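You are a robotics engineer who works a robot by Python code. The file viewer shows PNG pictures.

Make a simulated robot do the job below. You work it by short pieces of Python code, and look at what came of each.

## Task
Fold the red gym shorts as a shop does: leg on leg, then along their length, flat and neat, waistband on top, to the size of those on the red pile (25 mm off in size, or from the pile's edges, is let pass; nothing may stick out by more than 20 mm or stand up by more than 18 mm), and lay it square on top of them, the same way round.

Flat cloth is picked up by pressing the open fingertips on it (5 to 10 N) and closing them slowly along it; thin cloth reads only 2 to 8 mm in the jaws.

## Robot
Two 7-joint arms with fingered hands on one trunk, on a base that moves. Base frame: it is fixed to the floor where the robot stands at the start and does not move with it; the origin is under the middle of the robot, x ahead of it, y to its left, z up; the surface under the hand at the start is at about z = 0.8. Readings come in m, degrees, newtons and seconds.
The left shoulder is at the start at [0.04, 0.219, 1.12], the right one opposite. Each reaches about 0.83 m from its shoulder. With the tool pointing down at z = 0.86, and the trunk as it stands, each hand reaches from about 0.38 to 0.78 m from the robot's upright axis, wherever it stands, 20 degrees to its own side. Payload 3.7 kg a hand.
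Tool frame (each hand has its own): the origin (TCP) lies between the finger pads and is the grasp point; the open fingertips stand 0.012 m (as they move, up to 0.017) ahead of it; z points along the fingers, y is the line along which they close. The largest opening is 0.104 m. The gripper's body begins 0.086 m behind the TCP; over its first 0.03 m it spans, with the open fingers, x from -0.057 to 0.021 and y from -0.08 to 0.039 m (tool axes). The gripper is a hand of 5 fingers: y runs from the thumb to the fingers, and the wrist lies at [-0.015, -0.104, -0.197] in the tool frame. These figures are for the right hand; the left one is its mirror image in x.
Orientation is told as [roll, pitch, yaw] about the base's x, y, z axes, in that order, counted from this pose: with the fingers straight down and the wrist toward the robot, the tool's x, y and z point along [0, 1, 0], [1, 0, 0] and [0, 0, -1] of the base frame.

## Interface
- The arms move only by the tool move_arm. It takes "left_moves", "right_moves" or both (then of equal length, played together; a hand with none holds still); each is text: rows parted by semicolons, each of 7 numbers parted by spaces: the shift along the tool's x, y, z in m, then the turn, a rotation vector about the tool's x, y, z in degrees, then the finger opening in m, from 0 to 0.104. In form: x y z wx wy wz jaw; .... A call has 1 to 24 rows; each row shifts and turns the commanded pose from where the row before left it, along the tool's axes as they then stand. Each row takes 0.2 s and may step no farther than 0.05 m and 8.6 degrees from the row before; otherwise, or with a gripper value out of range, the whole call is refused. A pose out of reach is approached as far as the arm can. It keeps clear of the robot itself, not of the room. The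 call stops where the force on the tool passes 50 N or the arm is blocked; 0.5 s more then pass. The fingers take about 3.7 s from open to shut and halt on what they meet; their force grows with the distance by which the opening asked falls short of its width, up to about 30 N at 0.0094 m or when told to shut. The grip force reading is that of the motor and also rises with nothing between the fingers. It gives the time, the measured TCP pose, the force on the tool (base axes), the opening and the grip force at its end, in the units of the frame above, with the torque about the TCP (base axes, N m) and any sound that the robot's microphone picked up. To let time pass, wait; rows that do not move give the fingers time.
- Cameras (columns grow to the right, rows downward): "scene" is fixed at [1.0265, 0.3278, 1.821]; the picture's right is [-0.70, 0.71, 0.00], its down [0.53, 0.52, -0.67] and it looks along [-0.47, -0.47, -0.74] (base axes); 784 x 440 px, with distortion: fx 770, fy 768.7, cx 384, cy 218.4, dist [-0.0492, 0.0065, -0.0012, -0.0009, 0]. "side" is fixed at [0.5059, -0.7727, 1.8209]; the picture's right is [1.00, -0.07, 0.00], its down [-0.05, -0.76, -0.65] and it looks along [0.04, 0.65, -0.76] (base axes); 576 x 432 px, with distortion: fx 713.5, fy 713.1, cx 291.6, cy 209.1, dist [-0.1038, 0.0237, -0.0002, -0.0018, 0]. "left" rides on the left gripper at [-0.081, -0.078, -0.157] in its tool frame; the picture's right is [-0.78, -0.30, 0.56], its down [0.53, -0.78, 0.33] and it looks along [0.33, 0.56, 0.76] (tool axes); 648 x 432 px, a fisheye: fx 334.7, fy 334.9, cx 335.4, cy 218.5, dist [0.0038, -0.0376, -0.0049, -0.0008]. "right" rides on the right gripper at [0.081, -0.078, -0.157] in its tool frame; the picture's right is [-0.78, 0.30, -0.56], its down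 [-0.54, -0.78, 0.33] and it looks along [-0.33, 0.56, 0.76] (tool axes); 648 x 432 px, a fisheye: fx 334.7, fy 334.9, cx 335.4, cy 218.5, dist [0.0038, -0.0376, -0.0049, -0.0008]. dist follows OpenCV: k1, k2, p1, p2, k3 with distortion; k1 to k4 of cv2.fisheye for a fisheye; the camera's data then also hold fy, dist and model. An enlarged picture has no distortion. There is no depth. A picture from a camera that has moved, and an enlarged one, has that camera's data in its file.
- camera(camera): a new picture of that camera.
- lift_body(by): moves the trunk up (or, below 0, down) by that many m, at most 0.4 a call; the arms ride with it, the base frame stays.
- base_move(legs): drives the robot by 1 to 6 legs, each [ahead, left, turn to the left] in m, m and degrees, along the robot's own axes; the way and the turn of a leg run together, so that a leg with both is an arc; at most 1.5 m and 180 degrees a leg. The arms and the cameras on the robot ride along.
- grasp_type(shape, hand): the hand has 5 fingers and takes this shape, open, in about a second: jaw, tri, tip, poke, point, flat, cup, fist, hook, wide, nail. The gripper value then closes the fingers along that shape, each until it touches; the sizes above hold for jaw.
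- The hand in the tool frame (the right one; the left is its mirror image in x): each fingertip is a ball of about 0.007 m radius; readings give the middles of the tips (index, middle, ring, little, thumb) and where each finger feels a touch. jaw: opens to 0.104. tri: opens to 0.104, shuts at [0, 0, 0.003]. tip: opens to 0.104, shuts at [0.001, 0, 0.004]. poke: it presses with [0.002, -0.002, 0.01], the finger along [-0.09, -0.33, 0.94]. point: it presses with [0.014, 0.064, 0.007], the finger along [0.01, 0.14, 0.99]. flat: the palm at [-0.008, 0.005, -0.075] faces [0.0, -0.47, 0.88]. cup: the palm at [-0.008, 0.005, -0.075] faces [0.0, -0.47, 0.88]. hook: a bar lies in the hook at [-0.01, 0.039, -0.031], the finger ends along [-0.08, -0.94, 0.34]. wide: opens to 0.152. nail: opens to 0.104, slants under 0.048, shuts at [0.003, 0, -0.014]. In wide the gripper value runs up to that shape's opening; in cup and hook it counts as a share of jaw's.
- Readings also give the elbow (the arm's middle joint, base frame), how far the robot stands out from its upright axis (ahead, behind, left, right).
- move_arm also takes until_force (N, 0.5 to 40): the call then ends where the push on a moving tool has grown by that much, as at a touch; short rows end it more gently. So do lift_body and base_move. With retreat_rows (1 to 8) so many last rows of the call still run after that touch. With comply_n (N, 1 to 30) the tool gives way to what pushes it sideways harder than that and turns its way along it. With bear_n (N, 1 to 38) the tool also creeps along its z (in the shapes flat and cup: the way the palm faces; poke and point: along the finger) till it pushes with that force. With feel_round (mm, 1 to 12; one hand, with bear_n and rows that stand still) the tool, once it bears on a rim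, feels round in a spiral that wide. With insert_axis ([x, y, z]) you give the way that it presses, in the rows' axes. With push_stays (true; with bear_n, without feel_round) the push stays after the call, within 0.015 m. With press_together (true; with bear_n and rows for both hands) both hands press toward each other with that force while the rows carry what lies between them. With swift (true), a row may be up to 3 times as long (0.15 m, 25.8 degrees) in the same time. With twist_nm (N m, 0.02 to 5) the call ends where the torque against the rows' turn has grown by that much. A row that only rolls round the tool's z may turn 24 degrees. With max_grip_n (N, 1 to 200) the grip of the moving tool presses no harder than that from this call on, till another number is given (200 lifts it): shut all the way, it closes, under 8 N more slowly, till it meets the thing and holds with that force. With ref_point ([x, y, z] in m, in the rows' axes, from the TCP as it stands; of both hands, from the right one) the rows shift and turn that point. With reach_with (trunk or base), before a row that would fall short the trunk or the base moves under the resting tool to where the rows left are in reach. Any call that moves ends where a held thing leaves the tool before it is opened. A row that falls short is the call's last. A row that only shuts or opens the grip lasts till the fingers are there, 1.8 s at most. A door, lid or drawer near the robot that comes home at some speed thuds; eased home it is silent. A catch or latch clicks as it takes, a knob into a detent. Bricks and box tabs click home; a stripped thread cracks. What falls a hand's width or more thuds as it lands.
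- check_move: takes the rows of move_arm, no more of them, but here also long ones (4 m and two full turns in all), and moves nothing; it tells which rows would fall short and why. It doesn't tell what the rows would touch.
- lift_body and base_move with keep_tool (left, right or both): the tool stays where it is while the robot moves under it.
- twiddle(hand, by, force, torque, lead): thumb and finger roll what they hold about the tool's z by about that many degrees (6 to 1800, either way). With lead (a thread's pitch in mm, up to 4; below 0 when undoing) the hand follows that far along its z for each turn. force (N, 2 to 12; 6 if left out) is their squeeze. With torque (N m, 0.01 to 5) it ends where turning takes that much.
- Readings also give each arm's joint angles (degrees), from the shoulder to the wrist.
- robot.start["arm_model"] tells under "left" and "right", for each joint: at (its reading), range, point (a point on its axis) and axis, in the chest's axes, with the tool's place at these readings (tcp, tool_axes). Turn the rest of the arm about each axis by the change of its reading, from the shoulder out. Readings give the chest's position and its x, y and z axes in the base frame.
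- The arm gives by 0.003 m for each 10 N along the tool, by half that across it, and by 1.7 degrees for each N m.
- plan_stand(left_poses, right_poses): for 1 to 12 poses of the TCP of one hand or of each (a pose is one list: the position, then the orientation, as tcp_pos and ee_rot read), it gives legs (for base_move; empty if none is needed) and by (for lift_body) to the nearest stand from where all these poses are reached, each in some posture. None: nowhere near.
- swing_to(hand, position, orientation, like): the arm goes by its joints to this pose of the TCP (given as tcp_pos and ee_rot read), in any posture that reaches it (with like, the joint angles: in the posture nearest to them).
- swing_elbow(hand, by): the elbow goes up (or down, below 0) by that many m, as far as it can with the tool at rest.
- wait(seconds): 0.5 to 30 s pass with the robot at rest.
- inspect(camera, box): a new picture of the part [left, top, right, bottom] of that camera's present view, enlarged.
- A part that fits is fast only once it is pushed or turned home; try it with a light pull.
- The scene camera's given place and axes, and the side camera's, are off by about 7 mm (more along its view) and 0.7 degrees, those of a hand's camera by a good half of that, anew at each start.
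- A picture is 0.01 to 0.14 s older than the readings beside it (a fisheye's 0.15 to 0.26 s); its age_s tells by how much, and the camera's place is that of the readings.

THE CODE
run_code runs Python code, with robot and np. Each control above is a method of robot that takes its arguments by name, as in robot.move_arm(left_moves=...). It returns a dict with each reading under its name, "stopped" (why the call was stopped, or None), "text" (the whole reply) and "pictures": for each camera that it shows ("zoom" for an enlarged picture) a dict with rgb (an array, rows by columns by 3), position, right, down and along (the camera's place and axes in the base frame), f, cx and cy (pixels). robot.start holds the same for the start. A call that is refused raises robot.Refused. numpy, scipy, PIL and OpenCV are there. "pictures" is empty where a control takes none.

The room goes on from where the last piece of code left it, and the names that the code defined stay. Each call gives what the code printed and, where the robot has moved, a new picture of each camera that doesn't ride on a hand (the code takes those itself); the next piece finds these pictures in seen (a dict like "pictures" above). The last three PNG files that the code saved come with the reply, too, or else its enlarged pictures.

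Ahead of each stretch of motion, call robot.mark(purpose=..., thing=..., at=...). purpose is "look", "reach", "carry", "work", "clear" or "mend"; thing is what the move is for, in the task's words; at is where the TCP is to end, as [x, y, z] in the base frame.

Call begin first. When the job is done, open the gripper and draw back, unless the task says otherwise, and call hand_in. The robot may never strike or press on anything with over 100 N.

Request:
begin()

```text
The code runs in /workdir/runs/start0.
clock: 0.0
left_tcp_pos: [0.5926, 0.0456, 1.0923]
left_ee_rot: [0.0, 0.5, -0.2]
left_ft_force: [0.0, 0.0, 0.0]
left_ft_torque: [0.0, 0.0, 0.0]
left_gripper_width: 0.1036
left_finger_force: 0.0
left_shape: jaw
left_fingertips: [[-0.0063, 0.0582, 0.0031], [0.0106, 0.0592, 0.0032], [0.0274, 0.06, 0.0], [0.0432, 0.0568, -0.0189], [-0.0002, -0.0585, 0.0016]]
left_joint angles: [93.7, 14.1, -61.6, 76.4, 54.3, -98.5, 51.2]
left_elbow: [0.3509, 0.2789, 1.1489]
right_tcp_pos: [0.393, -0.2705, 1.1285]
right_ee_rot: [0.1, 0.1, -0.2]
right_ft_force: [0.0, 0.0, 0.0]
right_ft_torque: [0.0, 0.0, 0.0]
right_gripper_width: 0.1036
right_finger_force: 0.1
right_shape: jaw
right_fingertips: [[0.0058, 0.0579, 0.0033], [-0.0117, 0.058, 0.0037], [-0.0274, 0.0589, -0.0002], [-0.0433, 0.0572, -0.0189], [-0.0001, -0.0583, 0.0019]]
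right_joint angles: [-1.1, 125.6, 29.0, 122.6, 107.0, -63.9, 49.0]
right_elbow: [0.061, -0.471, 1.312]
trunk travel left (down, up): [-0.357, 0.114]
robot x, y, heading: [0.0006, -0.0021, 0.1]
stands out: [0.67, 0.37, 0.36, 0.55]
chest position: [0.0021, -0.0012, 1.1193]
chest axes: [[1.0, 0.0, -0.0017], [0.0, 1.0, 0.0012], [0.0017, -0.0012, 1.0]]
at 0 s; pictures: scene, side
```

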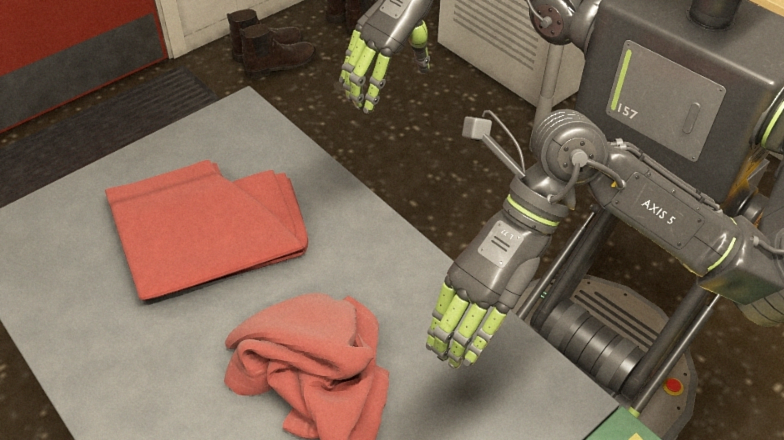

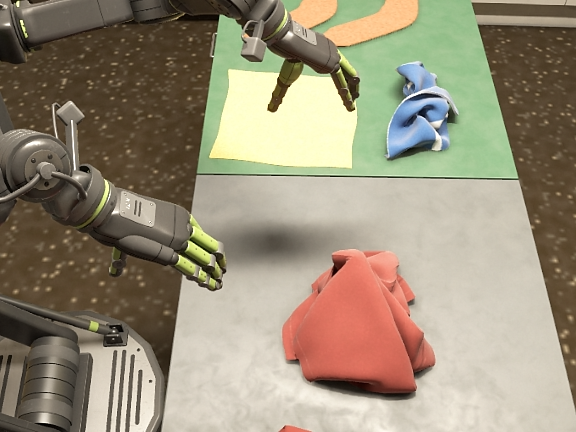

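```python
import numpy as np, cv2
from PIL import Image
print(robot.start.keys())
for k,v in robot.start['pictures'].items():
    print(k, {a:(b if a!='rgb' else b.shape) for a,b in v.items()})
print(robot.start['arm_model'])
r=robot.camera(camera='left'); print(r['text']); L=r['pictures']['left']
r=robot.camera(camera='right'); R=r['pictures']['right']
print({a:(b if a!='rgb' else b.shape) for a,b in L.items()})
Image.fromarray(L['rgb']).save('L.png'); Image.fromarray(R['rgb']).save('R.png')
```

```text
dict_keys(['stopped', 'text', 'clock', 'left_tcp_pos', 'left_ee_rot', 'left_ft_force', 'left_ft_torque', 'left_gripper_width', 'left_finger_force', 'left_shape', 'left_fingertips', 'left_joint angles', 'left_elbow', 'right_tcp_pos', 'right_ee_rot', 'right_ft_force', 'right_ft_torque', 'right_gripper_width', 'right_finger_force', 'right_shape', 'right_fingertips', 'right_joint angles', 'right_elbow', 'trunk travel left (down, up)', 'robot x, y, heading', 'stands out', 'chest position', 'chest axes', 'pictures', 'arm_model'])
scene {'position': array([1.0265, 0.3278, 1.821 ]), 'right': array([-0.7037,  0.7105,  0.    ]), 'down': array([ 0.5284,  0.5234, -0.6684]), 'along': array([-0.4749, -0.4704, -0.7438]), 'f': 770.0, 'cx': 384.0, 'cy': 218.4, 'fy': 768.7, 'dist': array([-0.0492,  0.0065, -0.0012, -0.0009,  0.    ]), 'model': 'radial', 'age_s': 0.035, 'rgb': (440, 784, 3)}
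right {'position': array([ 0.3146, -0.1892,  1.2865]), 'right': array([ 0.2953, -0.7774,  0.5554]), 'down': array([-0.7789, -0.5325, -0.3312]), 'along': array([ 0.5533, -0.3348, -0.7628]), 'f': 334.7, 'cx': 335.4, 'cy': 218.5, 'fy': 334.9, 'dist': array([ 0.0038, -0.0376, -0.0049, -0.0008]), 'model': 'fisheye', 'age_s': 0.223, 'rgb': (432, 648, 3)}
left {'position': array([ 0.5158, -0.0347,  1.2503]), 'right': array([-0.3032, -0.7761, -0.553 ]), 'down': array([-0.7782,  0.5365, -0.3264]), 'along': array([ 0.5501,  0.3313, -0.7666]), 'f': 334.7, 'cx': 335.4, 'cy': 218.5, 'fy': 334.9, 'dist': array([ 0.0038, -0.0376, -0.0049, -0.0008]), 'model': 'fisheye', 'age_s': 0.2, 'rgb': (432, 648, 3)}
side {'position': array([ 0.5059, -0.7727,  1.8209]), 'right': array([ 0.9976, -0.0687,  0.    ]), 'down': array([-0.0522, -0.7574, -0.6509]), 'along': array([ 0.0447,  0.6494, -0.7592]), 'f': 713.5, 'cx': 291.6, 'cy': 209.1, 'fy': 713.1, 'dist': array([-0.1038,  0.0237, -0.0002, -0.0018,  0.    ]), 'model': 'radial', 'age_s': 0.041, 'rgb': (432, 576, 3)}
{'left': {'at': [93.7, 14.12, -61.56, 76.35, 54.25, -98.53, 51.18], 'range': [[-66.0, 170.0], [-23.0, 147.0], [-147.0, 147.0], [2.0, 144.0], [-164.0, 164.0], [-115.0, 115.0], [-172.0, 172.0]], 'point': [[0.0381, 0.152, 0.0005], [0.0381, 0.2205, 0.0004], [0.1302, 0.2437, 0.0065], [0.3487, 0.2809, 0.0304], [0.4047, 0.2174, 0.0754], [0.4855, 0.064, 0.1733], [0.5183, 0.0638, 0.1292]], 'axis': [[0.0, -1.0, 0.0012], [-0.0661, 0.0012, 0.9978], [-0.9677, -0.2441, -0.0638], [0.1741, -0.4629, -0.8691], [-0.4057, 0.7705, -0.4917], [-0.6265, -0.6261, -0.4642], [-0.5979, 0.0041, 0.8016]], 'slides': [False, False, False, False, False, False, False], 'tcp': [0.5889, 0.0482, -0.0244], 'tool_axes': [[0.0032, 1.0, -0.0027], [1.0, -0.0032, -0.0049], [-0.0049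, -0.0027, -1.0]]}, 'right': {'at': [-1.08, 125.65, 29.01, 122.57, 107.0, -63.94, 48.98], 'range': [[-66.0, 170.0], [-23.0, 147.0], [-147.0, 147.0], [2.0, 144.0], [-164.0, 164.0], [-115.0, 115.0], [-172.0, 172.0]], 'point': [[0.0381, -0.1493, 0.0008], [0.0381, -0.2178, 0.0009], [0.0391, -0.2951, 0.0565], [0.0589, -0.4697, 0.1936], [0.1376, -0.417, 0.208], [0.2844, -0.2825, 0.209], [0.3176, -0.2826, 0.1652]], 'axis': [[0.0, -1.0, 0.0012], [-0.9999, 0.0, 0.0171], [0.01, -0.8119, 0.5837], [-0.4728, 0.5106, 0.7182], [0.7372, 0.6756, 0.005], [0.5999, -0.6579, 0.4554], [0.6032, -0.0021, -0.7976]], 'slides': [False, False, False, False, False, False, False], 'tcp': [0.3893, -0.2679, 0.012], 'tool_axes': [[0.0029, 1.0, -0.0005], [1.0, -0.0029, 0.0017], [0.0017, -0.0005, -1.0]]}}
taken
{'position': array([ 0.5158, -0.0347,  1.2503]), 'right': array([-0.3032, -0.7761, -0.553 ]), 'down': array([-0.7782,  0.5365, -0.3264]), 'along': array([ 0.5501,  0.3313, -0.7666]), 'f': 334.7, 'cx': 335.4, 'cy': 218.5, 'fy': 334.9, 'dist': array([ 0.0038, -0.0376, -0.0049, -0.0008]), 'model': 'fisheye', 'age_s': 0.2, 'rgb': (432, 648, 3)}
at 0 s; pictures: L.png, R.png
```

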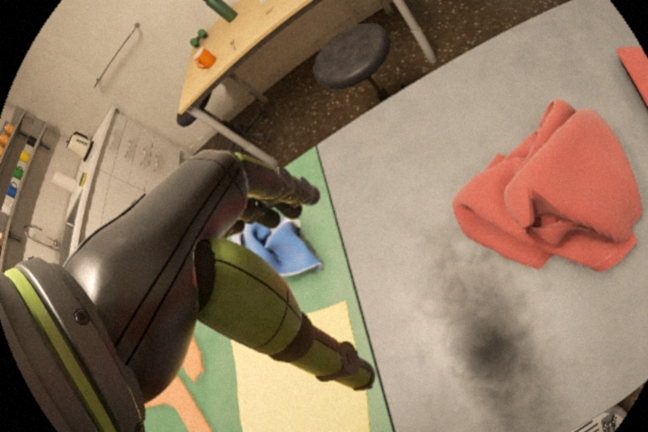

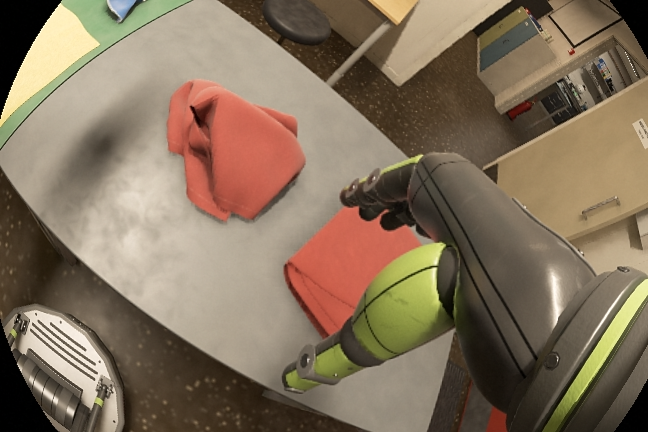

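```python
a=robot.inspect(camera='scene',box=[90,140,330,320]); print(a['text'])
b=robot.inspect(camera='scene',box=[200,275,420,440])
c=robot.inspect(camera='side',box=[260,235,460,410])
for n,x in zip('abc',(a,b,c)):
    Image.fromarray(x['pictures']['zoom']['rgb']).save(n+'.png')
    print({a:(b if a!='rgb' else b.shape) for a,b in x['pictures']['zoom'].items()})
```

```text
2.44 times; it has an f, cx and cy of its own
{'position': array([1.0265, 0.3278, 1.821 ]), 'right': array([-0.7037,  0.7105,  0.    ]), 'down': array([ 0.5284,  0.5234, -0.6684]), 'along': array([-0.4749, -0.4704, -0.7438]), 'f': 1879.3, 'cx': 819.2, 'cy': 192.6, 'age_s': 0.035, 'rgb': (443, 784, 3)}
{'position': array([1.0265, 0.3278, 1.821 ]), 'right': array([-0.7037,  0.7105,  0.    ]), 'down': array([ 0.5284,  0.5234, -0.6684]), 'along': array([-0.4749, -0.4704, -0.7438]), 'f': 2045.1, 'cx': 589.7, 'cy': -150.9, 'age_s': 0.035, 'rgb': (443, 784, 3)}
{'position': array([ 0.5059, -0.7727,  1.8209]), 'right': array([ 0.9976, -0.0687,  0.    ]), 'down': array([-0.0522, -0.7574, -0.6509]), 'along': array([ 0.0447,  0.6494, -0.7592]), 'f': 1742.7, 'cx': 117.7, 'cy': -63.5, 'age_s': 0.041, 'rgb': (435, 576, 3)}
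at 0 s; pictures: a.png, b.png, c.png
```

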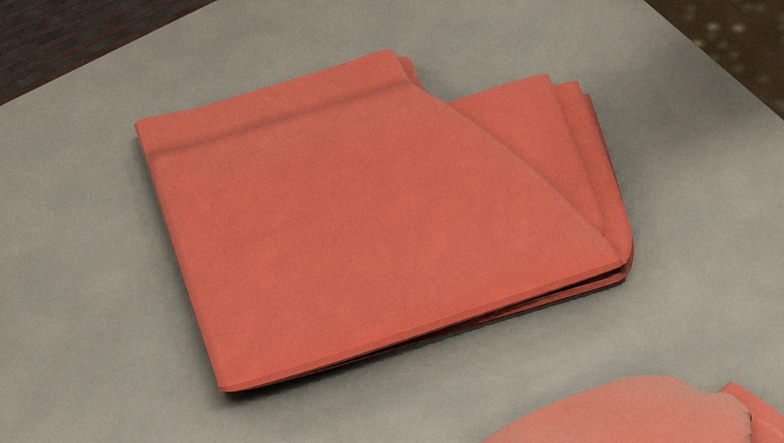

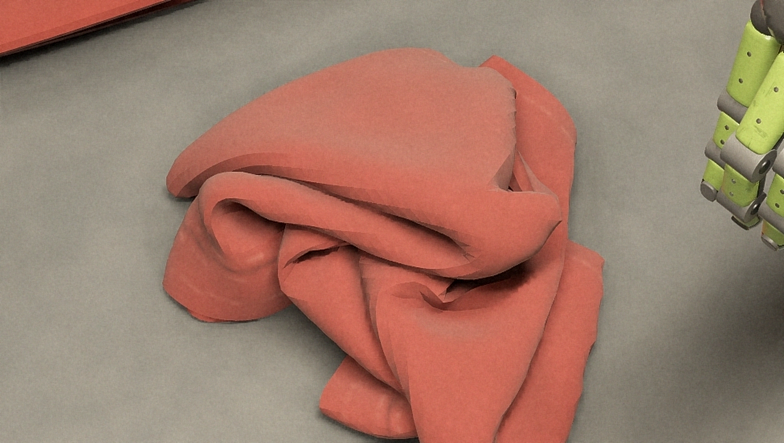

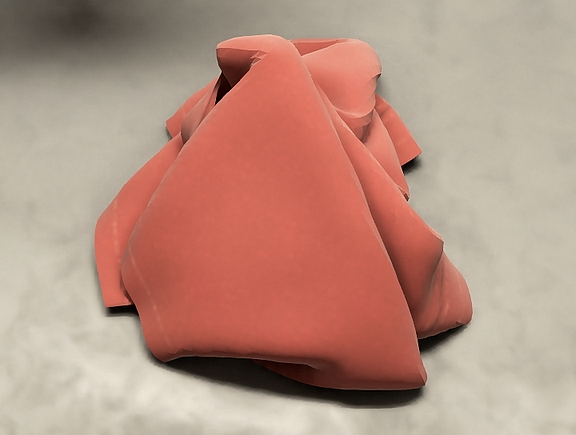

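```python
def proj(c,P):
    P=np.atleast_2d(np.asarray(P,float)); d=P-c['position']
    X=d@c['right'];Y=d@c['down'];Z=d@c['along']
    fy=c.get('fy',c['f']); m=c.get('model')
    if m=='fisheye':
        r=np.hypot(X,Y); th=np.arctan2(r,Z); k=c['dist']
        td=th*(1+k[0]*th**2+k[1]*th**4+k[2]*th**6+k[3]*th**8)
        s=td/np.maximum(r,1e-9); x=X*s;y=Y*s
        x=np.where(th>1.45,1e3,x)
    else:
        x=X/Z;y=Y/Z
        if m=='radial':
            k1,k2,p1,p2,k3=c['dist']; r2=x*x+y*y; g=1+k1*r2+k2*r2**2+k3*r2**3
            x,y=x*g+2*p1*x*y+p2*(r2+2*x*x), y*g+p1*(r2+2*y*y)+2*p2*x*y
    return np.stack([c['f']*x+c['cx'],fy*y+c['cy']],-1)
def ray(c,uv):
    fy=c.get('fy',c['f']); m=c.get('model')
    K=np.array([[c['f'],0,c['cx']],[0,fy,c['cy']],[0,0,1.]])
    p=np.array([[uv]],float)
    if m=='fisheye': x,y=cv2.fisheye.undistortPoints(p,K,np.array(c['dist'],float))[0,0]
    elif m=='radial': x,y=cv2.undistortPoints(p,K,np.array(c['dist'],float))[0,0]
    else: x,y=(uv[0]-c['cx'])/c['f'],(uv[1]-c['cy'])/fy
    d=c['right']*x+c['down']*y+c['along']; return d/np.linalg.norm(d)
def onz(c,uv,z=0.8):
    d=ray(c,uv); return c['position']+d*(z-c['position'][2])/d[2]
def tri(*obs):
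    A=np.zeros((3,3));b=np.zeros(3)
    for c,uv in obs:
        d=ray(c,uv);M=np.eye(3)-np.outer(d,d);A+=M;b+=M@c['position']
    P=np.linalg.solve(A,b)
    res=[np.linalg.norm(np.cross(P-c['position'],ray(c,uv))) for c,uv in obs]
    return P.round(4),np.round(res,4)
def ortho(c,z=0.8,xr=(0.25,1.05),yr=(-0.75,0.35),s=1000,grid=True):
    # picture: up = +x, left = +y
    W=int((yr[1]-yr[0])*s);H=int((xr[1]-xr[0])*s)
    Y,X=np.meshgrid(yr[1]-np.arange(W)/s,xr[1]-np.arange(H)/s)
    uv=proj(c,np.stack([X.ravel(),Y.ravel(),np.full(X.size,z)],-1)).reshape(H,W,2).astype(np.float32)
    im=cv2.remap(np.ascontiguousarray(c['rgb']),uv[...,0],uv[...,1],cv2.INTER_CUBIC)
    if grid:
        o=im.copy()
        for x in np.arange(np.ceil(xr[0]*10-1e-6)/10,xr[1],0.1):
            v=int(round((xr[1]-x)*s)); cv2.line(o,(0,v),(W,v),(0,255,255),1); cv2.putText(im,'%.1f'%x,(2,v-2),0,0.45,(0,0,255),1); cv2.putText(o,'%.1f'%x,(2,v-2),0,0.45,(0,0,255),1)
        for y in np.arange(np.ceil(yr[0]*10-1e-6)/10,yr[1],0.1):
            u=int(round((yr[1]-y)*s)); cv2.line(o,(u,0),(u,H),(0,255,255),1); cv2.putText(im,'%.1f'%y,(u+2,12),0,0.45,(0,0,255),1); cv2.putText(o,'%.1f'%y,(u+2,12),0,0.45,(0,0,255),1)
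        im=cv2.addWeighted(im,0.7,o,0.3,0)
    return im
def save(im,n): Image.fromarray(im).save(n+'.png')
S0=robot.start['pictures']
save(ortho(S0['scene']),'a');save(ortho(S0['side']),'b');save(ortho(S0['right']),'c')
# table corners
print(tri((S0['side'],(197,175)),(S0['scene'],(620,406))))
print(onz(S0['side'],(197,175)),onz(S0['scene'],(620,406)),onz(S0['side'],(518,178)),onz(S0['scene'],(249,86)))
print(tri((S0['side'],(518,178)),(L,(317,147))))
```

```text
(array([0.3914, 0.1933, 0.8043]), array([0.0052, 0.0052]))
[0.38637136 0.20159397 0.8       ] [0.39446011 0.19105423 0.8       ] [1.01952966 0.15072011 0.8       ] [ 0.30768054 -0.78588838  0.8       ]
(array([1.0138, 0.1416, 0.8049]), array([0.004, 0.004]))
at 0 s; pictures: a.png, b.png, c.png
```

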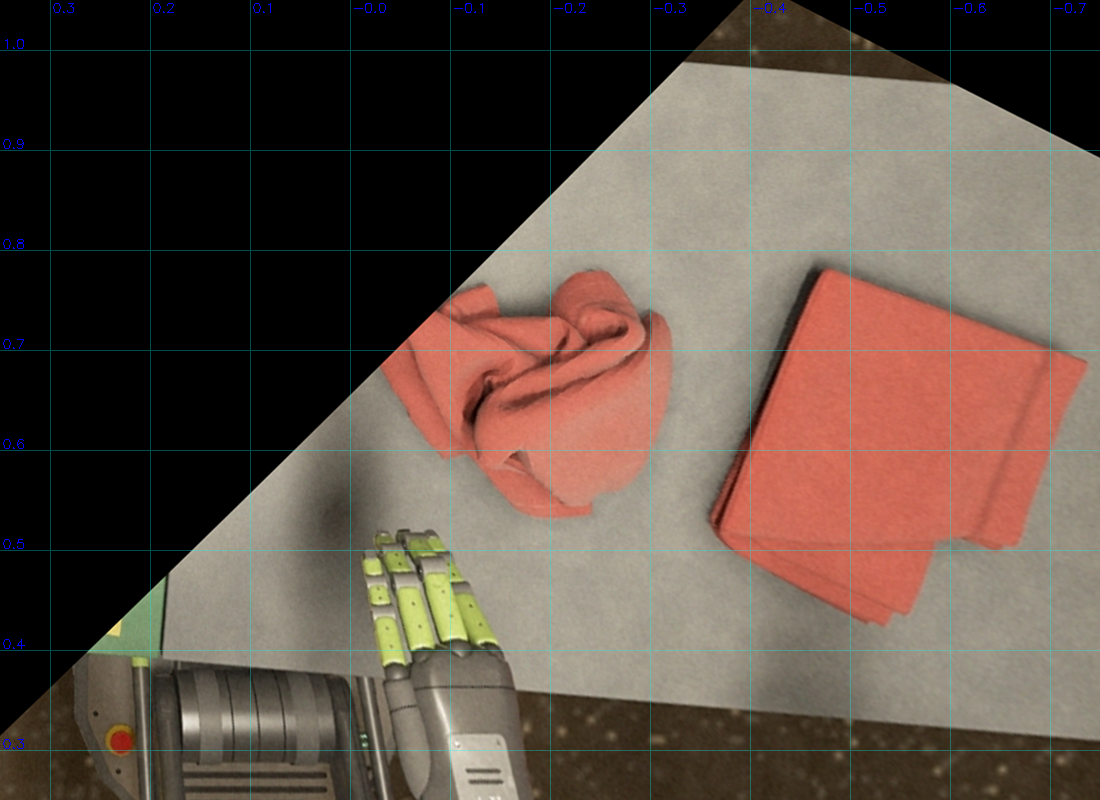

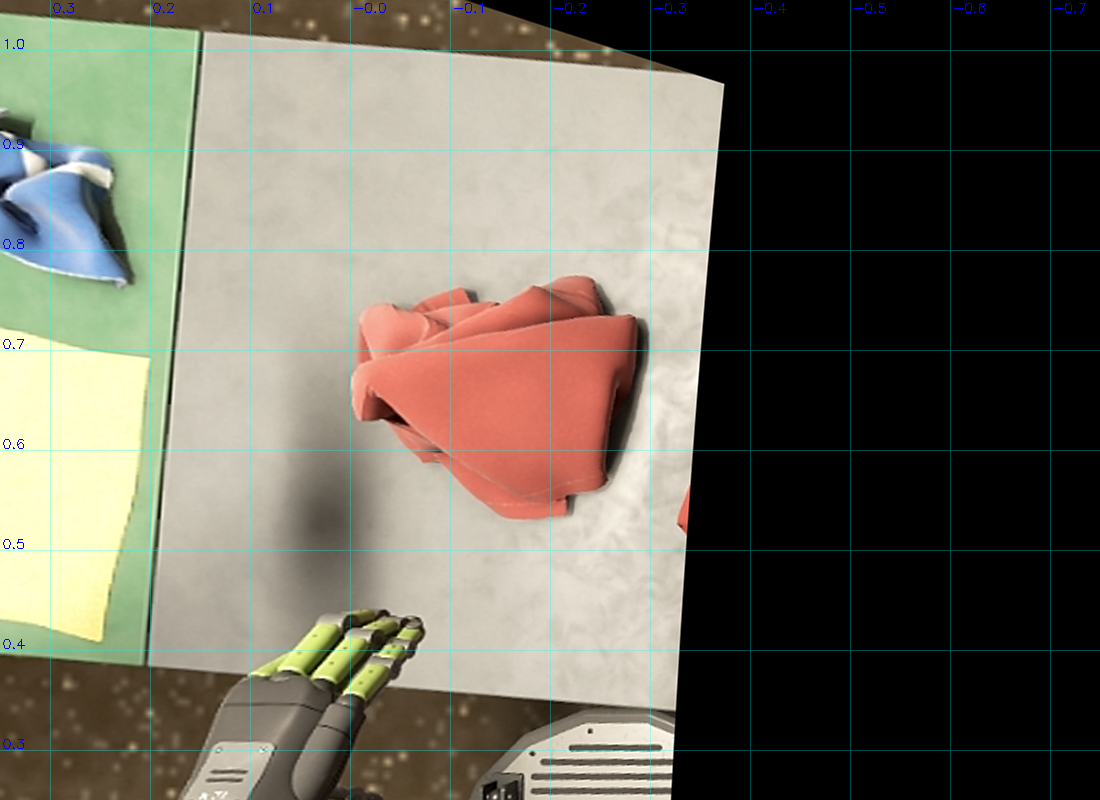

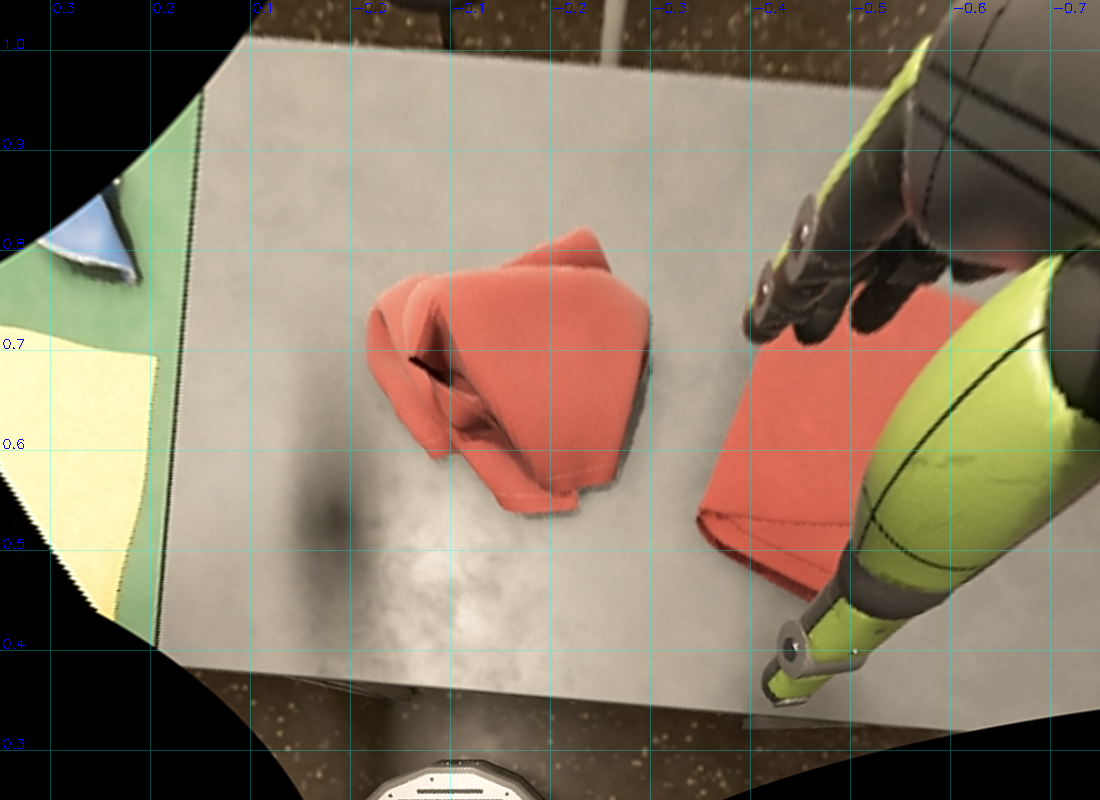

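```python
def zoom(cam,box,n=None,up=1.0):
    z=robot.inspect(camera=cam,box=list(box))['pictures']['zoom']
    if n:
        im=z['rgb']
        if up!=1: im=cv2.resize(im,None,fx=up,fy=up,interpolation=cv2.INTER_CUBIC)
        save(im,n)
    return z
zl=zoom('left',[445,90,648,280],'a',1.6)
zr=zoom('right',[155,65,320,230],'b',1.6)
zs=zoom('scene',[215,320,345,420],'c',1.4)
```

```text
at 0 s; pictures: a.png, b.png, c.png
```

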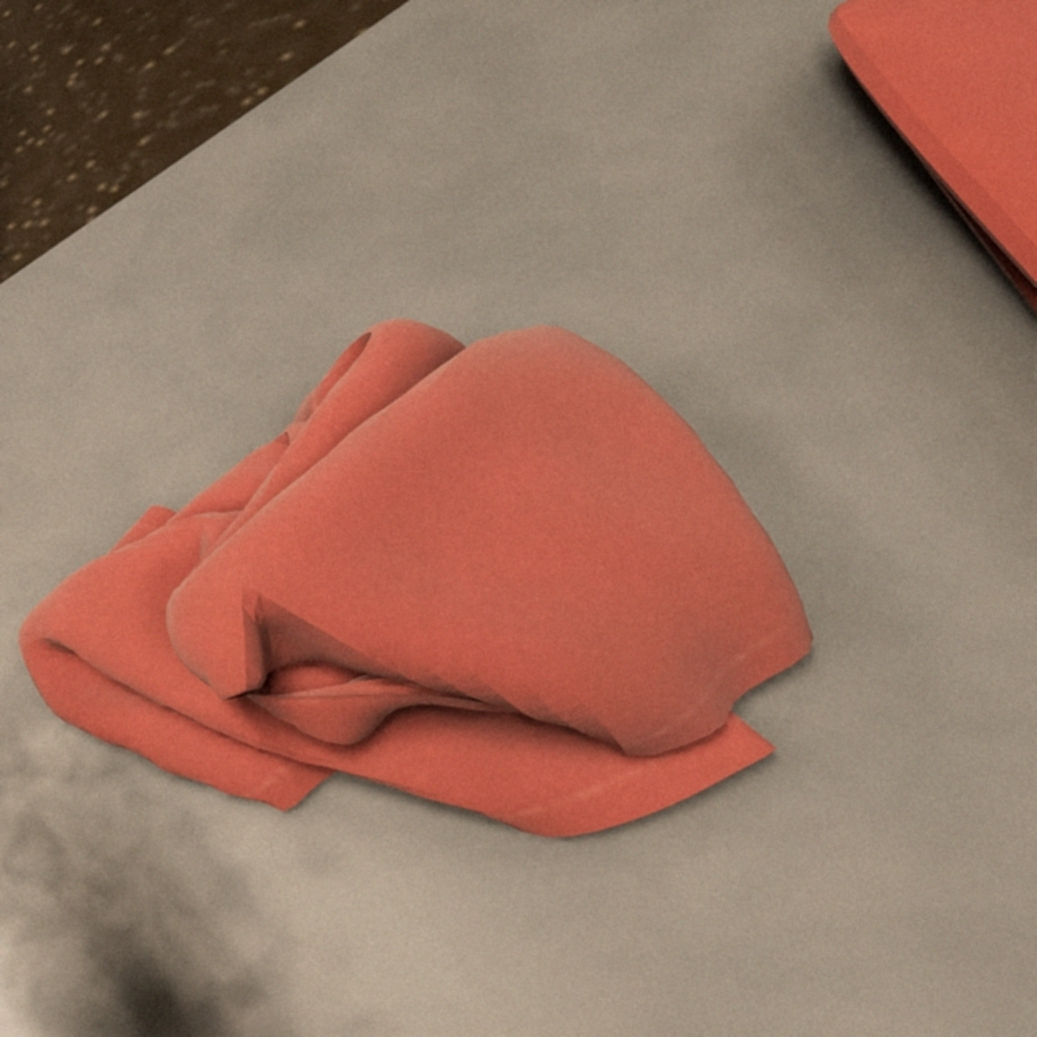

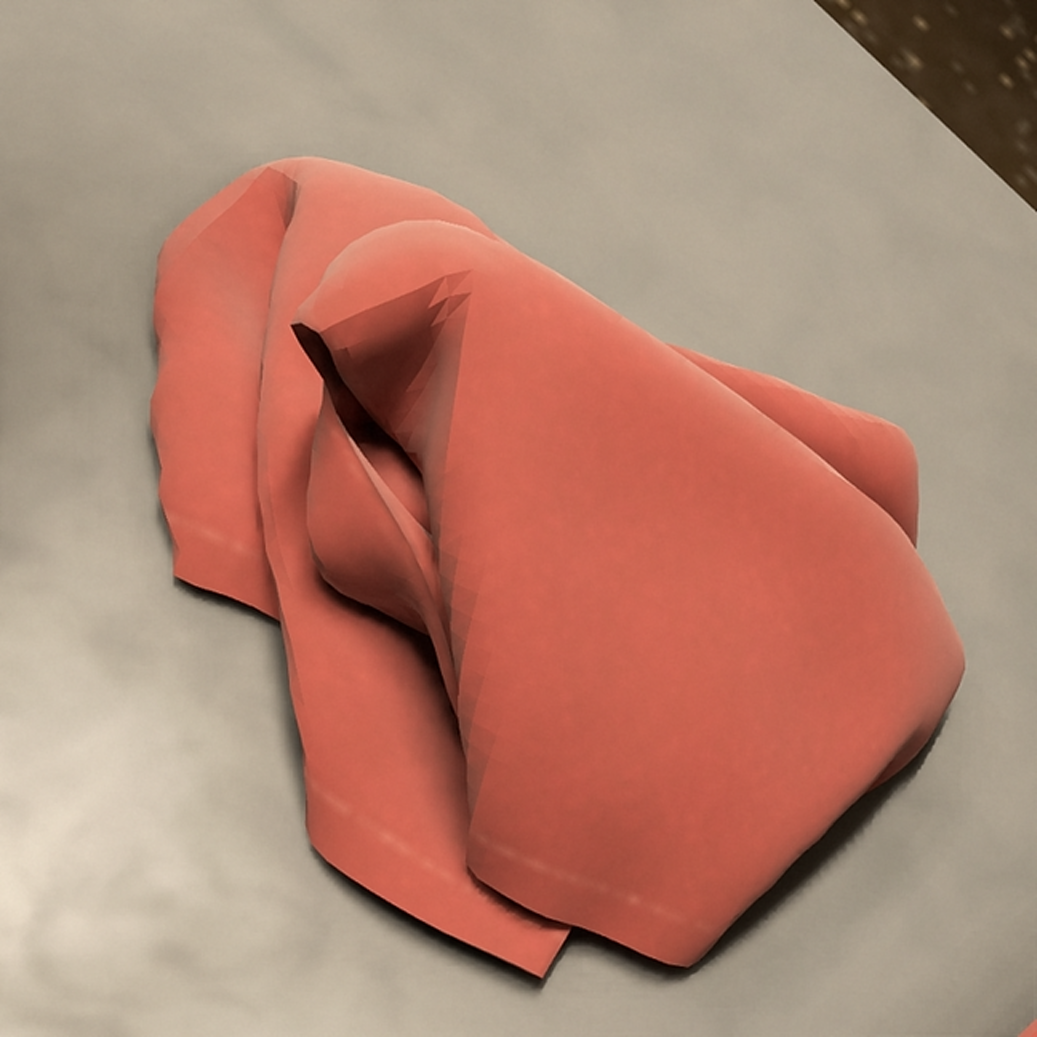

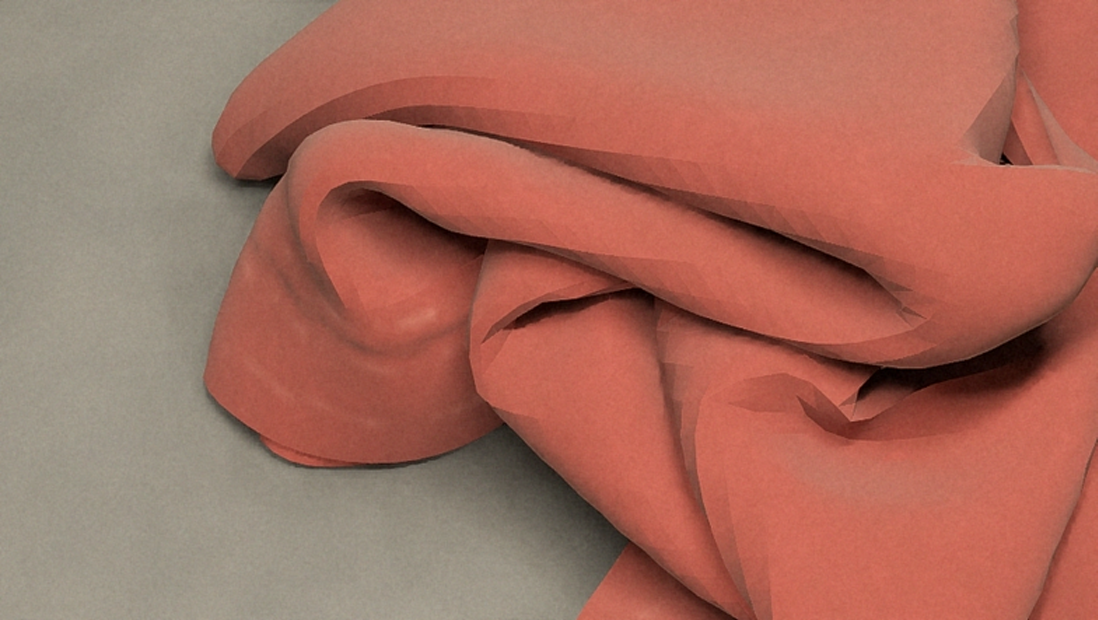

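```python
def enh(im,s=25,g=3.0):
    f=im.astype(np.float32); l=f.mean(-1); b=cv2.GaussianBlur(l,(0,0),s); l2=cv2.GaussianBlur(l,(0,0),1.2)
    return np.clip(f+(g*(l2-b))[...,None],0,255).astype(np.uint8)
z1=zoom('scene',[215,365,345,440]); save(enh(cv2.resize(z1['rgb'],None,fx=1.4,fy=1.4)),'a')
z2=zoom('side',[350,245,450,400]); save(enh(cv2.resize(z2['rgb'],None,fx=2,fy=2)),'b')
z3=zoom('scene',[190,150,320,280]); save(cv2.resize(z3['rgb'],None,fx=1.6,fy=1.6),'c')
```

```text
at 0 s; pictures: a.png, b.png, c.png
```

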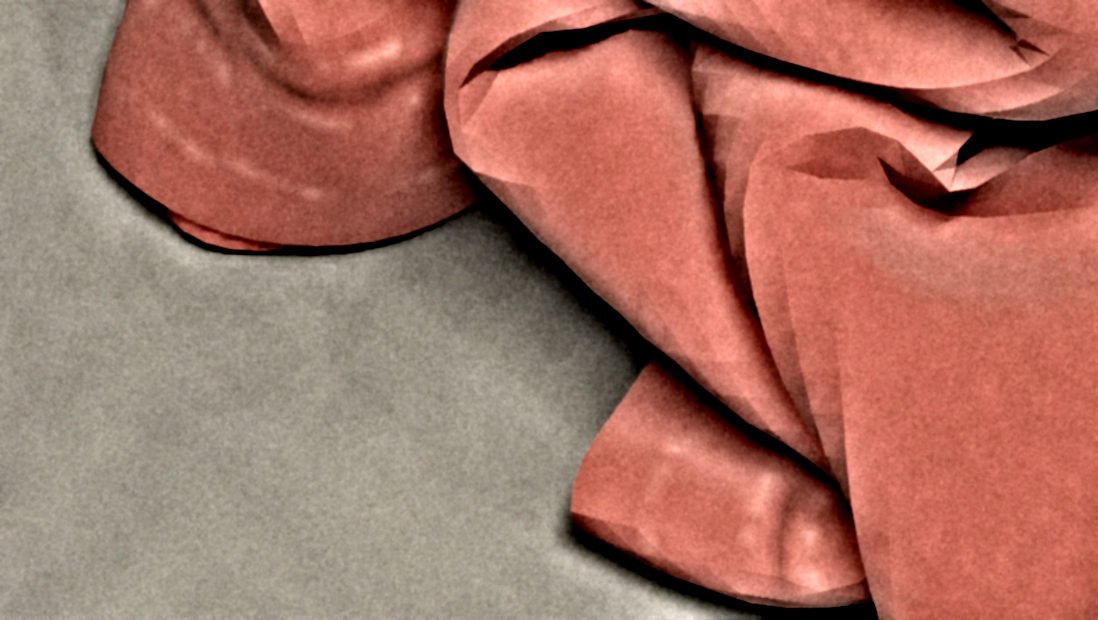

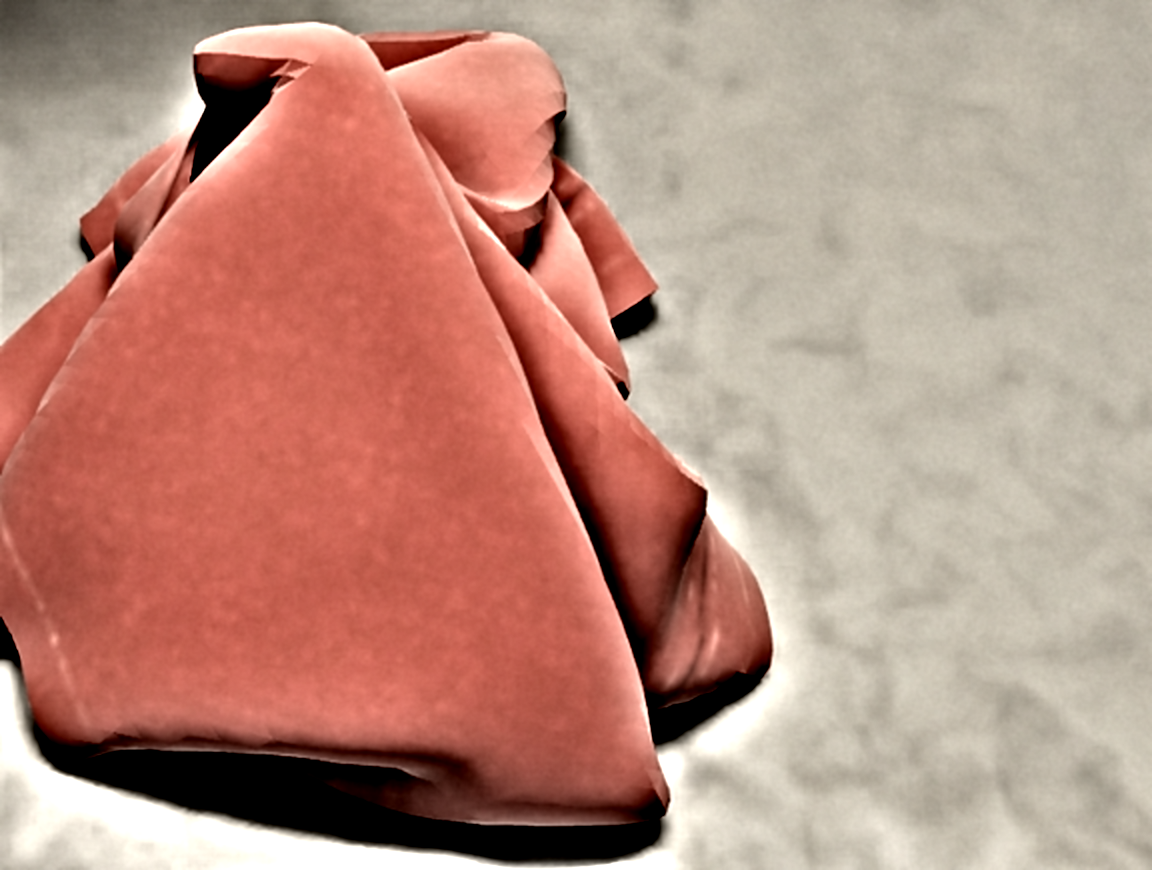

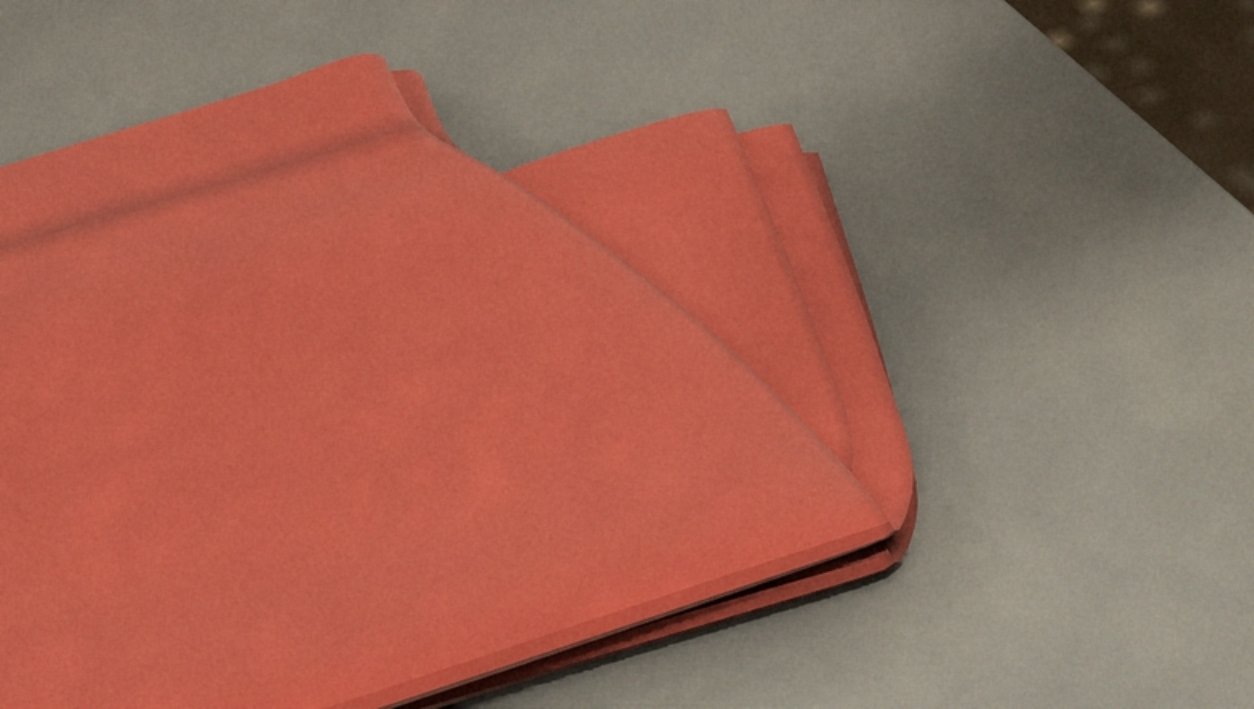

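```python
print('flap corner',tri((z1,(572/1.4,512/1.4)),(z2,(657/2,290/2)),(zl,(155/1.6,507/1.6))))
print('flap corner',tri((z1,(572/1.4,512/1.4)),(z2,(657/2,290/2))))
print('hem corner', tri((zl,(775/1.6,750/1.6)),(zr,(543/1.6,977/1.6))))
print('hem corner', tri((zl,(288/1.6,811/1.6)),(zr,(175/1.6,577/1.6)),(z2,(80/2,219/2))))
print('top', tri((zl,(230/1.6,699/1.6)),(zr,(293/1.6,325/1.6)),(z2,(195/2,53/2))))
for uv in [(572,512),(655,365),(870,605),(780,560),(95,145),(300,250),(480,200)]:
    print(uv,onz(z1,np.array(uv)/1.4,0.815).round(3))
zoom('right',[0,200,330,432],'a',1.5)
zoom('side',[0,280,220,432],'b',1.5)
zoom('scene',[480,220,760,440],'c',1.3)
```

```text
flap corner (array([ 0.7622, -0.1252,  0.8134]), array([0.0077, 0.0044, 0.0045]))
flap corner (array([ 0.7641, -0.1263,  0.8179]), array([0.0055, 0.0055]))
hem corner (array([ 0.5368, -0.226 ,  0.8057]), array([0.0031, 0.0031]))
hem corner (array([ 0.5869, -0.0815,  0.8082]), array([0.0016, 0.0032, 0.002 ]))
top (array([ 0.62  , -0.0816,  0.8921]), array([0.0012, 0.0021, 0.0011]))
(572, 512) [ 0.768 -0.13   0.815]
(655, 365) [ 0.74  -0.141  0.815]
(870, 605) [ 0.744 -0.08   0.815]
(780, 560) [ 0.749 -0.097  0.815]
(95, 145) [ 0.783 -0.246  0.815]
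(300, 250) [ 0.77  -0.203  0.815]
(480, 200) [ 0.741 -0.188  0.815]
at 0 s; pictures: a.png, b.png, c.png
```

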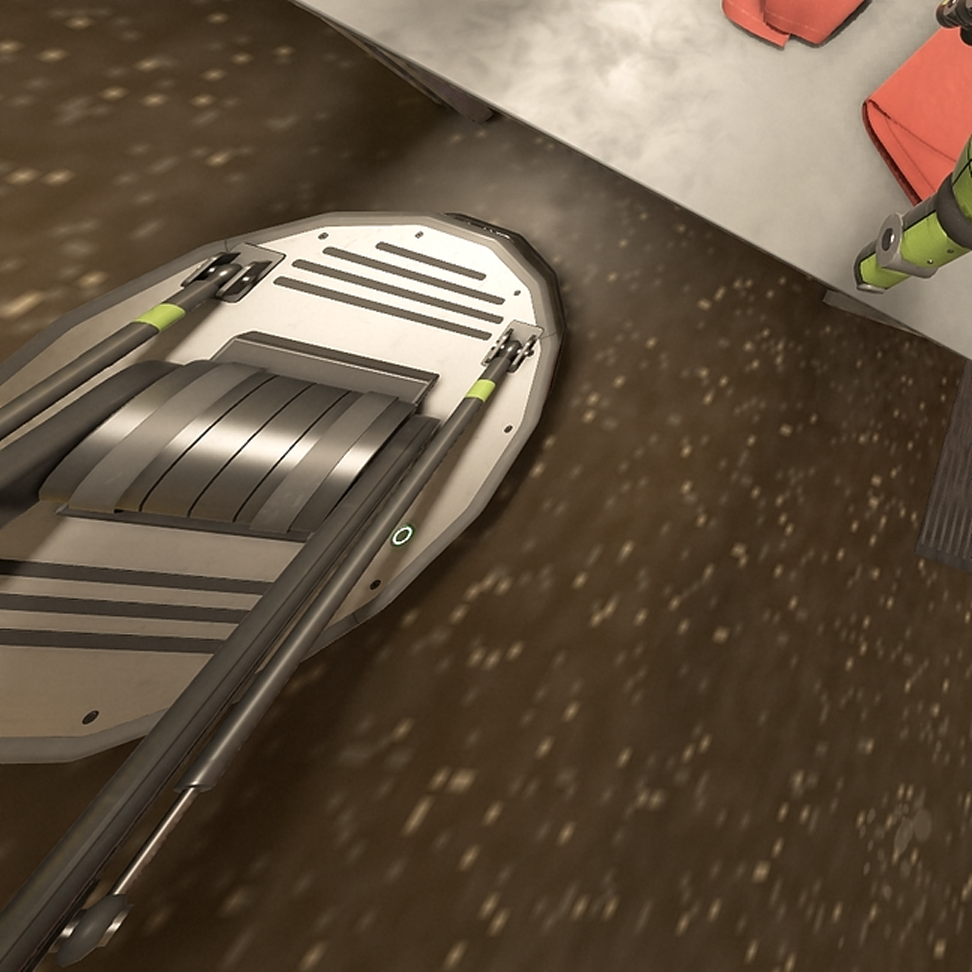

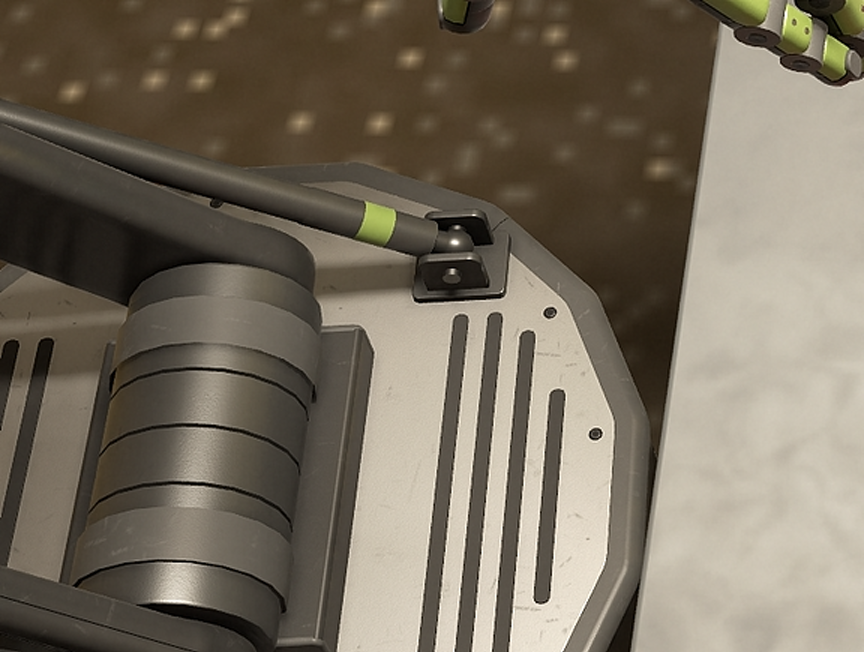

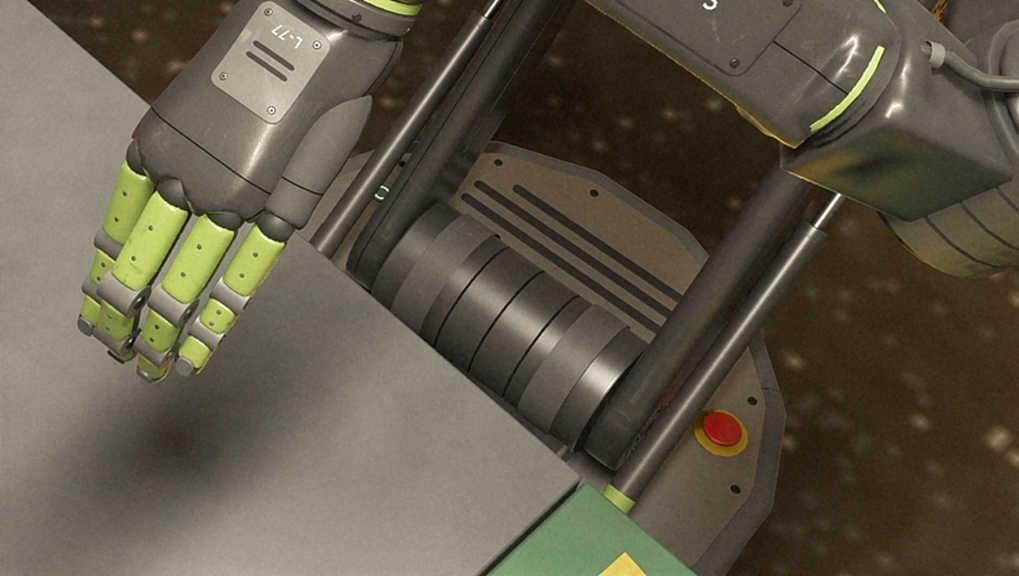

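```python
from scipy.spatial.transform import Rotation as Ro, Slerp
from scipy.optimize import least_squares
from scipy.interpolate import PchipInterpolator, CubicSpline
R0=np.array([[0,1,0],[1,0,0],[0,0,-1.]])
def RM(rpy): return Ro.from_euler('xyz',rpy,degrees=True).as_matrix()@R0
def RPY(R): return Ro.from_matrix(R@R0.T).as_euler('xyz',degrees=True)
ST=dict(robot.start)
def upd(r):
    global ST
    for k,v in r.items():
        if k!='pictures': ST[k]=v
    return r
def pose(h): return np.array(ST[h+'_tcp_pos']),RM(ST[h+'_ee_rot'])
def brief():
    print('t',ST['clock'],'stopped:',ST.get('stopped'),'base',ST['robot x, y, heading'],'chest',ST['chest position'])
    for h in('left','right'):
        print(h,ST[h+'_tcp_pos'],ST[h+'_ee_rot'],'F',ST[h+'_ft_force'],'w',ST[h+'_gripper_width'],'g',ST[h+'_finger_force'],'q',ST[h+'_joint angles'])
AM=robot.start['arm_model']
def fk(h,q,full=False):
    m=AM[h];R=np.eye(3);t=np.zeros(3);pts=[]
    for i in range(7):
        a=np.array(m['axis'][i]);p=np.array(m['point'][i]);pts.append(R@p+t)
        Ri=Ro.from_rotvec(a/np.linalg.norm(a)*np.radians(q[i]-m['at'][i])).as_matrix()
        t=t+R@(p-Ri@p);R=R@Ri
    P=R@np.array(m['tcp'])+t;Rt=R@np.array(m['tool_axes']).T
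    return (P,Rt,pts) if full else (P,Rt)
def ik(h,P,R,base=None,cz=None,q0=None,n=1):
    if base is None: base=ST['robot x, y, heading']
    if cz is None: cz=ST['chest position'][2]
    Rb=Ro.from_euler('z',base[2],degrees=True).as_matrix()
    Pc=Rb.T@(np.array(P)-np.array([base[0],base[1],cz]));Rc=Rb.T@R
    rg=np.array(AM[h]['range']);lo,hi=rg[:,0]+2,rg[:,1]-2
    q0=np.clip(np.array(ST[h+'_joint angles'] if q0 is None else q0,float),lo+.1,hi-.1)
    best=None
    for k in range(n):
        qs=q0 if k==0 else lo+np.random.rand(7)*(hi-lo)
        def f(q):
            p,r=fk(h,q);return np.r_[(p-Pc)*1000,Ro.from_matrix(r@Rc.T).as_rotvec()*200,(q-qs)*0.003]
        s=least_squares(f,qs,bounds=(lo,hi),max_nfev=60);e=np.linalg.norm(s.fun[:6])
        if best is None or e<best[0]: best=(e,s.x)
        if e<1: break
    return round(best[0],1),best[1].round(0)
def dense(p0,R0_,j0,wps,smooth=True):
    # wps: list of (pos, rpy or matrix or None, jaw or None)
    Ps=[np.array(p0,float)];Rs=[R0_];Js=[j0]
    for p,r,j in wps:
        Ps.append(Ps[-1] if p is None else np.array(p,float))
        Rs.append(Rs[-1] if r is None else (np.array(r) if np.ndim(r)==2 else RM(r)))
        Js.append(Js[-1] if j is None else j)
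    return np.array(Ps),Rs,np.array(Js)
JAW={'left':0.104,'right':0.104}
def plan(L=None,R=None,step=0.04,ang=7.5,smooth=True,start=None):
    H={h:w for h,w in(('left',L),('right',R)) if w}
    D={h:dense(*(pose(h) if start is None else start[h]),JAW[h],w) for h,w in H.items()}
    n=len(next(iter(H.values())))
    seg=np.zeros(n)+1e-3
    for h,(Ps,Rs,Js) in D.items():
        for i in range(n):
            seg[i]=max(seg[i],np.linalg.norm(Ps[i+1]-Ps[i])/step,np.degrees(Ro.from_matrix(Rs[i].T@Rs[i+1]).magnitude())/ang)
    T=np.r_[0,np.cumsum(seg)];N=max(1,int(np.ceil(T[-1]-1e-6)))
    while True:
        ts=np.linspace(0,T[-1],N+1);out={};ok=True
        for h,(Ps,Rs,Js) in D.items():
            P=PchipInterpolator(T,Ps)(ts) if (smooth and n>1) else np.stack([np.interp(ts,T,Ps[:,k]) for k in range(3)],1)
            Rr=Slerp(T,Ro.from_matrix(np.array(Rs)))(np.clip(ts,0,T[-1])).as_matrix();J=np.interp(ts,T,Js)
            rows=[]
            for i in range(N):
                d=Rr[i].T@(P[i+1]-P[i]);w=Ro.from_matrix(Rr[i].T@Rr[i+1]).as_rotvec(degrees=True)
                if np.linalg.norm(d)>0.0495 or np.linalg.norm(w)>8.5: ok=False
                rows.append(np.r_[d,w,J[i+1]])
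            out[h]=np.array(rows)
        if ok: return out
        N+=1
def txt(rows): return '; '.join(' '.join('%.5f'%v for v in r) for r in rows)
def check(L=None,R=None,**k):
    o=plan(L,R,**k); N=len(next(iter(o.values())))
    if N>24:
        o=plan(L,R,**{**k,'step':0.049,'ang':8.4}); N=len(next(iter(o.values())))
    r=robot.check_move(**{h+'_moves':txt(v[:24]) for h,v in o.items()}); print(N,'rows:',r['text']); return r
def go(L=None,R=None,step=0.04,ang=7.5,smooth=True,**kw):
    o=plan(L,R,step,ang,smooth);N=len(next(iter(o.values())))
    k=int(np.ceil(N/24));sz=int(np.ceil(N/k))
    for i in range(0,N,sz):
        r=upd(robot.move_arm(**{h+'_moves':txt(v[i:i+sz]) for h,v in o.items()},**kw))
        for h,v in o.items(): JAW[h]=float(v[min(i+sz,N)-1][6])
        if r['stopped']: print('STOPPED',r['stopped']);break
    return r
def tips(h):
    p,R=pose(h);return p+np.array(ST[h+'_fingertips'])@R.T
print(fk('left',ST['left_joint angles'])[0]+ST['chest position'])
for b in [(0,0,0),(0.1,-0.1,-5),(0.12,-0.12,-5),(0.12,-0.15,-15),(0.14,-0.15,-5)]:
    print(b,[ik('left',[0.75,-0.125,0.812],RM([0,0,y]),b,1.12) for y in(-70,-50)])
print(robot.plan_stand(left_poses=[[0.75,-0.125,0.812,0,0,-70]])['text'])
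```

```text
[0.59071403 0.04645976 1.09472575]
(0, 0, 0) [(np.float64(93.6), array([ 77., -17., -72.,   7.,  98., -40., -59.])), (np.float64(76.8), array([ 76., -18., -70.,   7.,  83., -34., -33.]))]
(0.1, -0.1, -5) [(np.float64(0.0), array([ 70.,   3., -52.,  31.,  76., -64., -50.])), (np.float64(0.0), array([ 67.,  11., -62.,  50.,  67., -56., -14.]))]
(0.12, -0.12, -5) [(np.float64(0.0), array([ 67.,  13., -60.,  48.,  81., -63., -42.])), (np.float64(0.0), array([ 65.,  17., -63.,  61.,  65., -58.,  -9.]))]
(0.12, -0.15, -15) [(np.float64(0.0), array([ 58.,  32., -50.,  67.,  78., -66., -36.])), (np.float64(0.0), array([ 56.,  36., -53.,  77.,  63., -61.,  -5.]))]
(0.14, -0.15, -5) [(np.float64(0.0), array([ 65.,  21., -61.,  59.,  82., -63., -38.])), (np.float64(0.0), array([ 63.,  24., -63.,  71.,  66., -58.,  -6.]))]
legs: [[0.225, -0.15, 0.0]]
by: 0.0
at 0 s; pictures: scene, side
```

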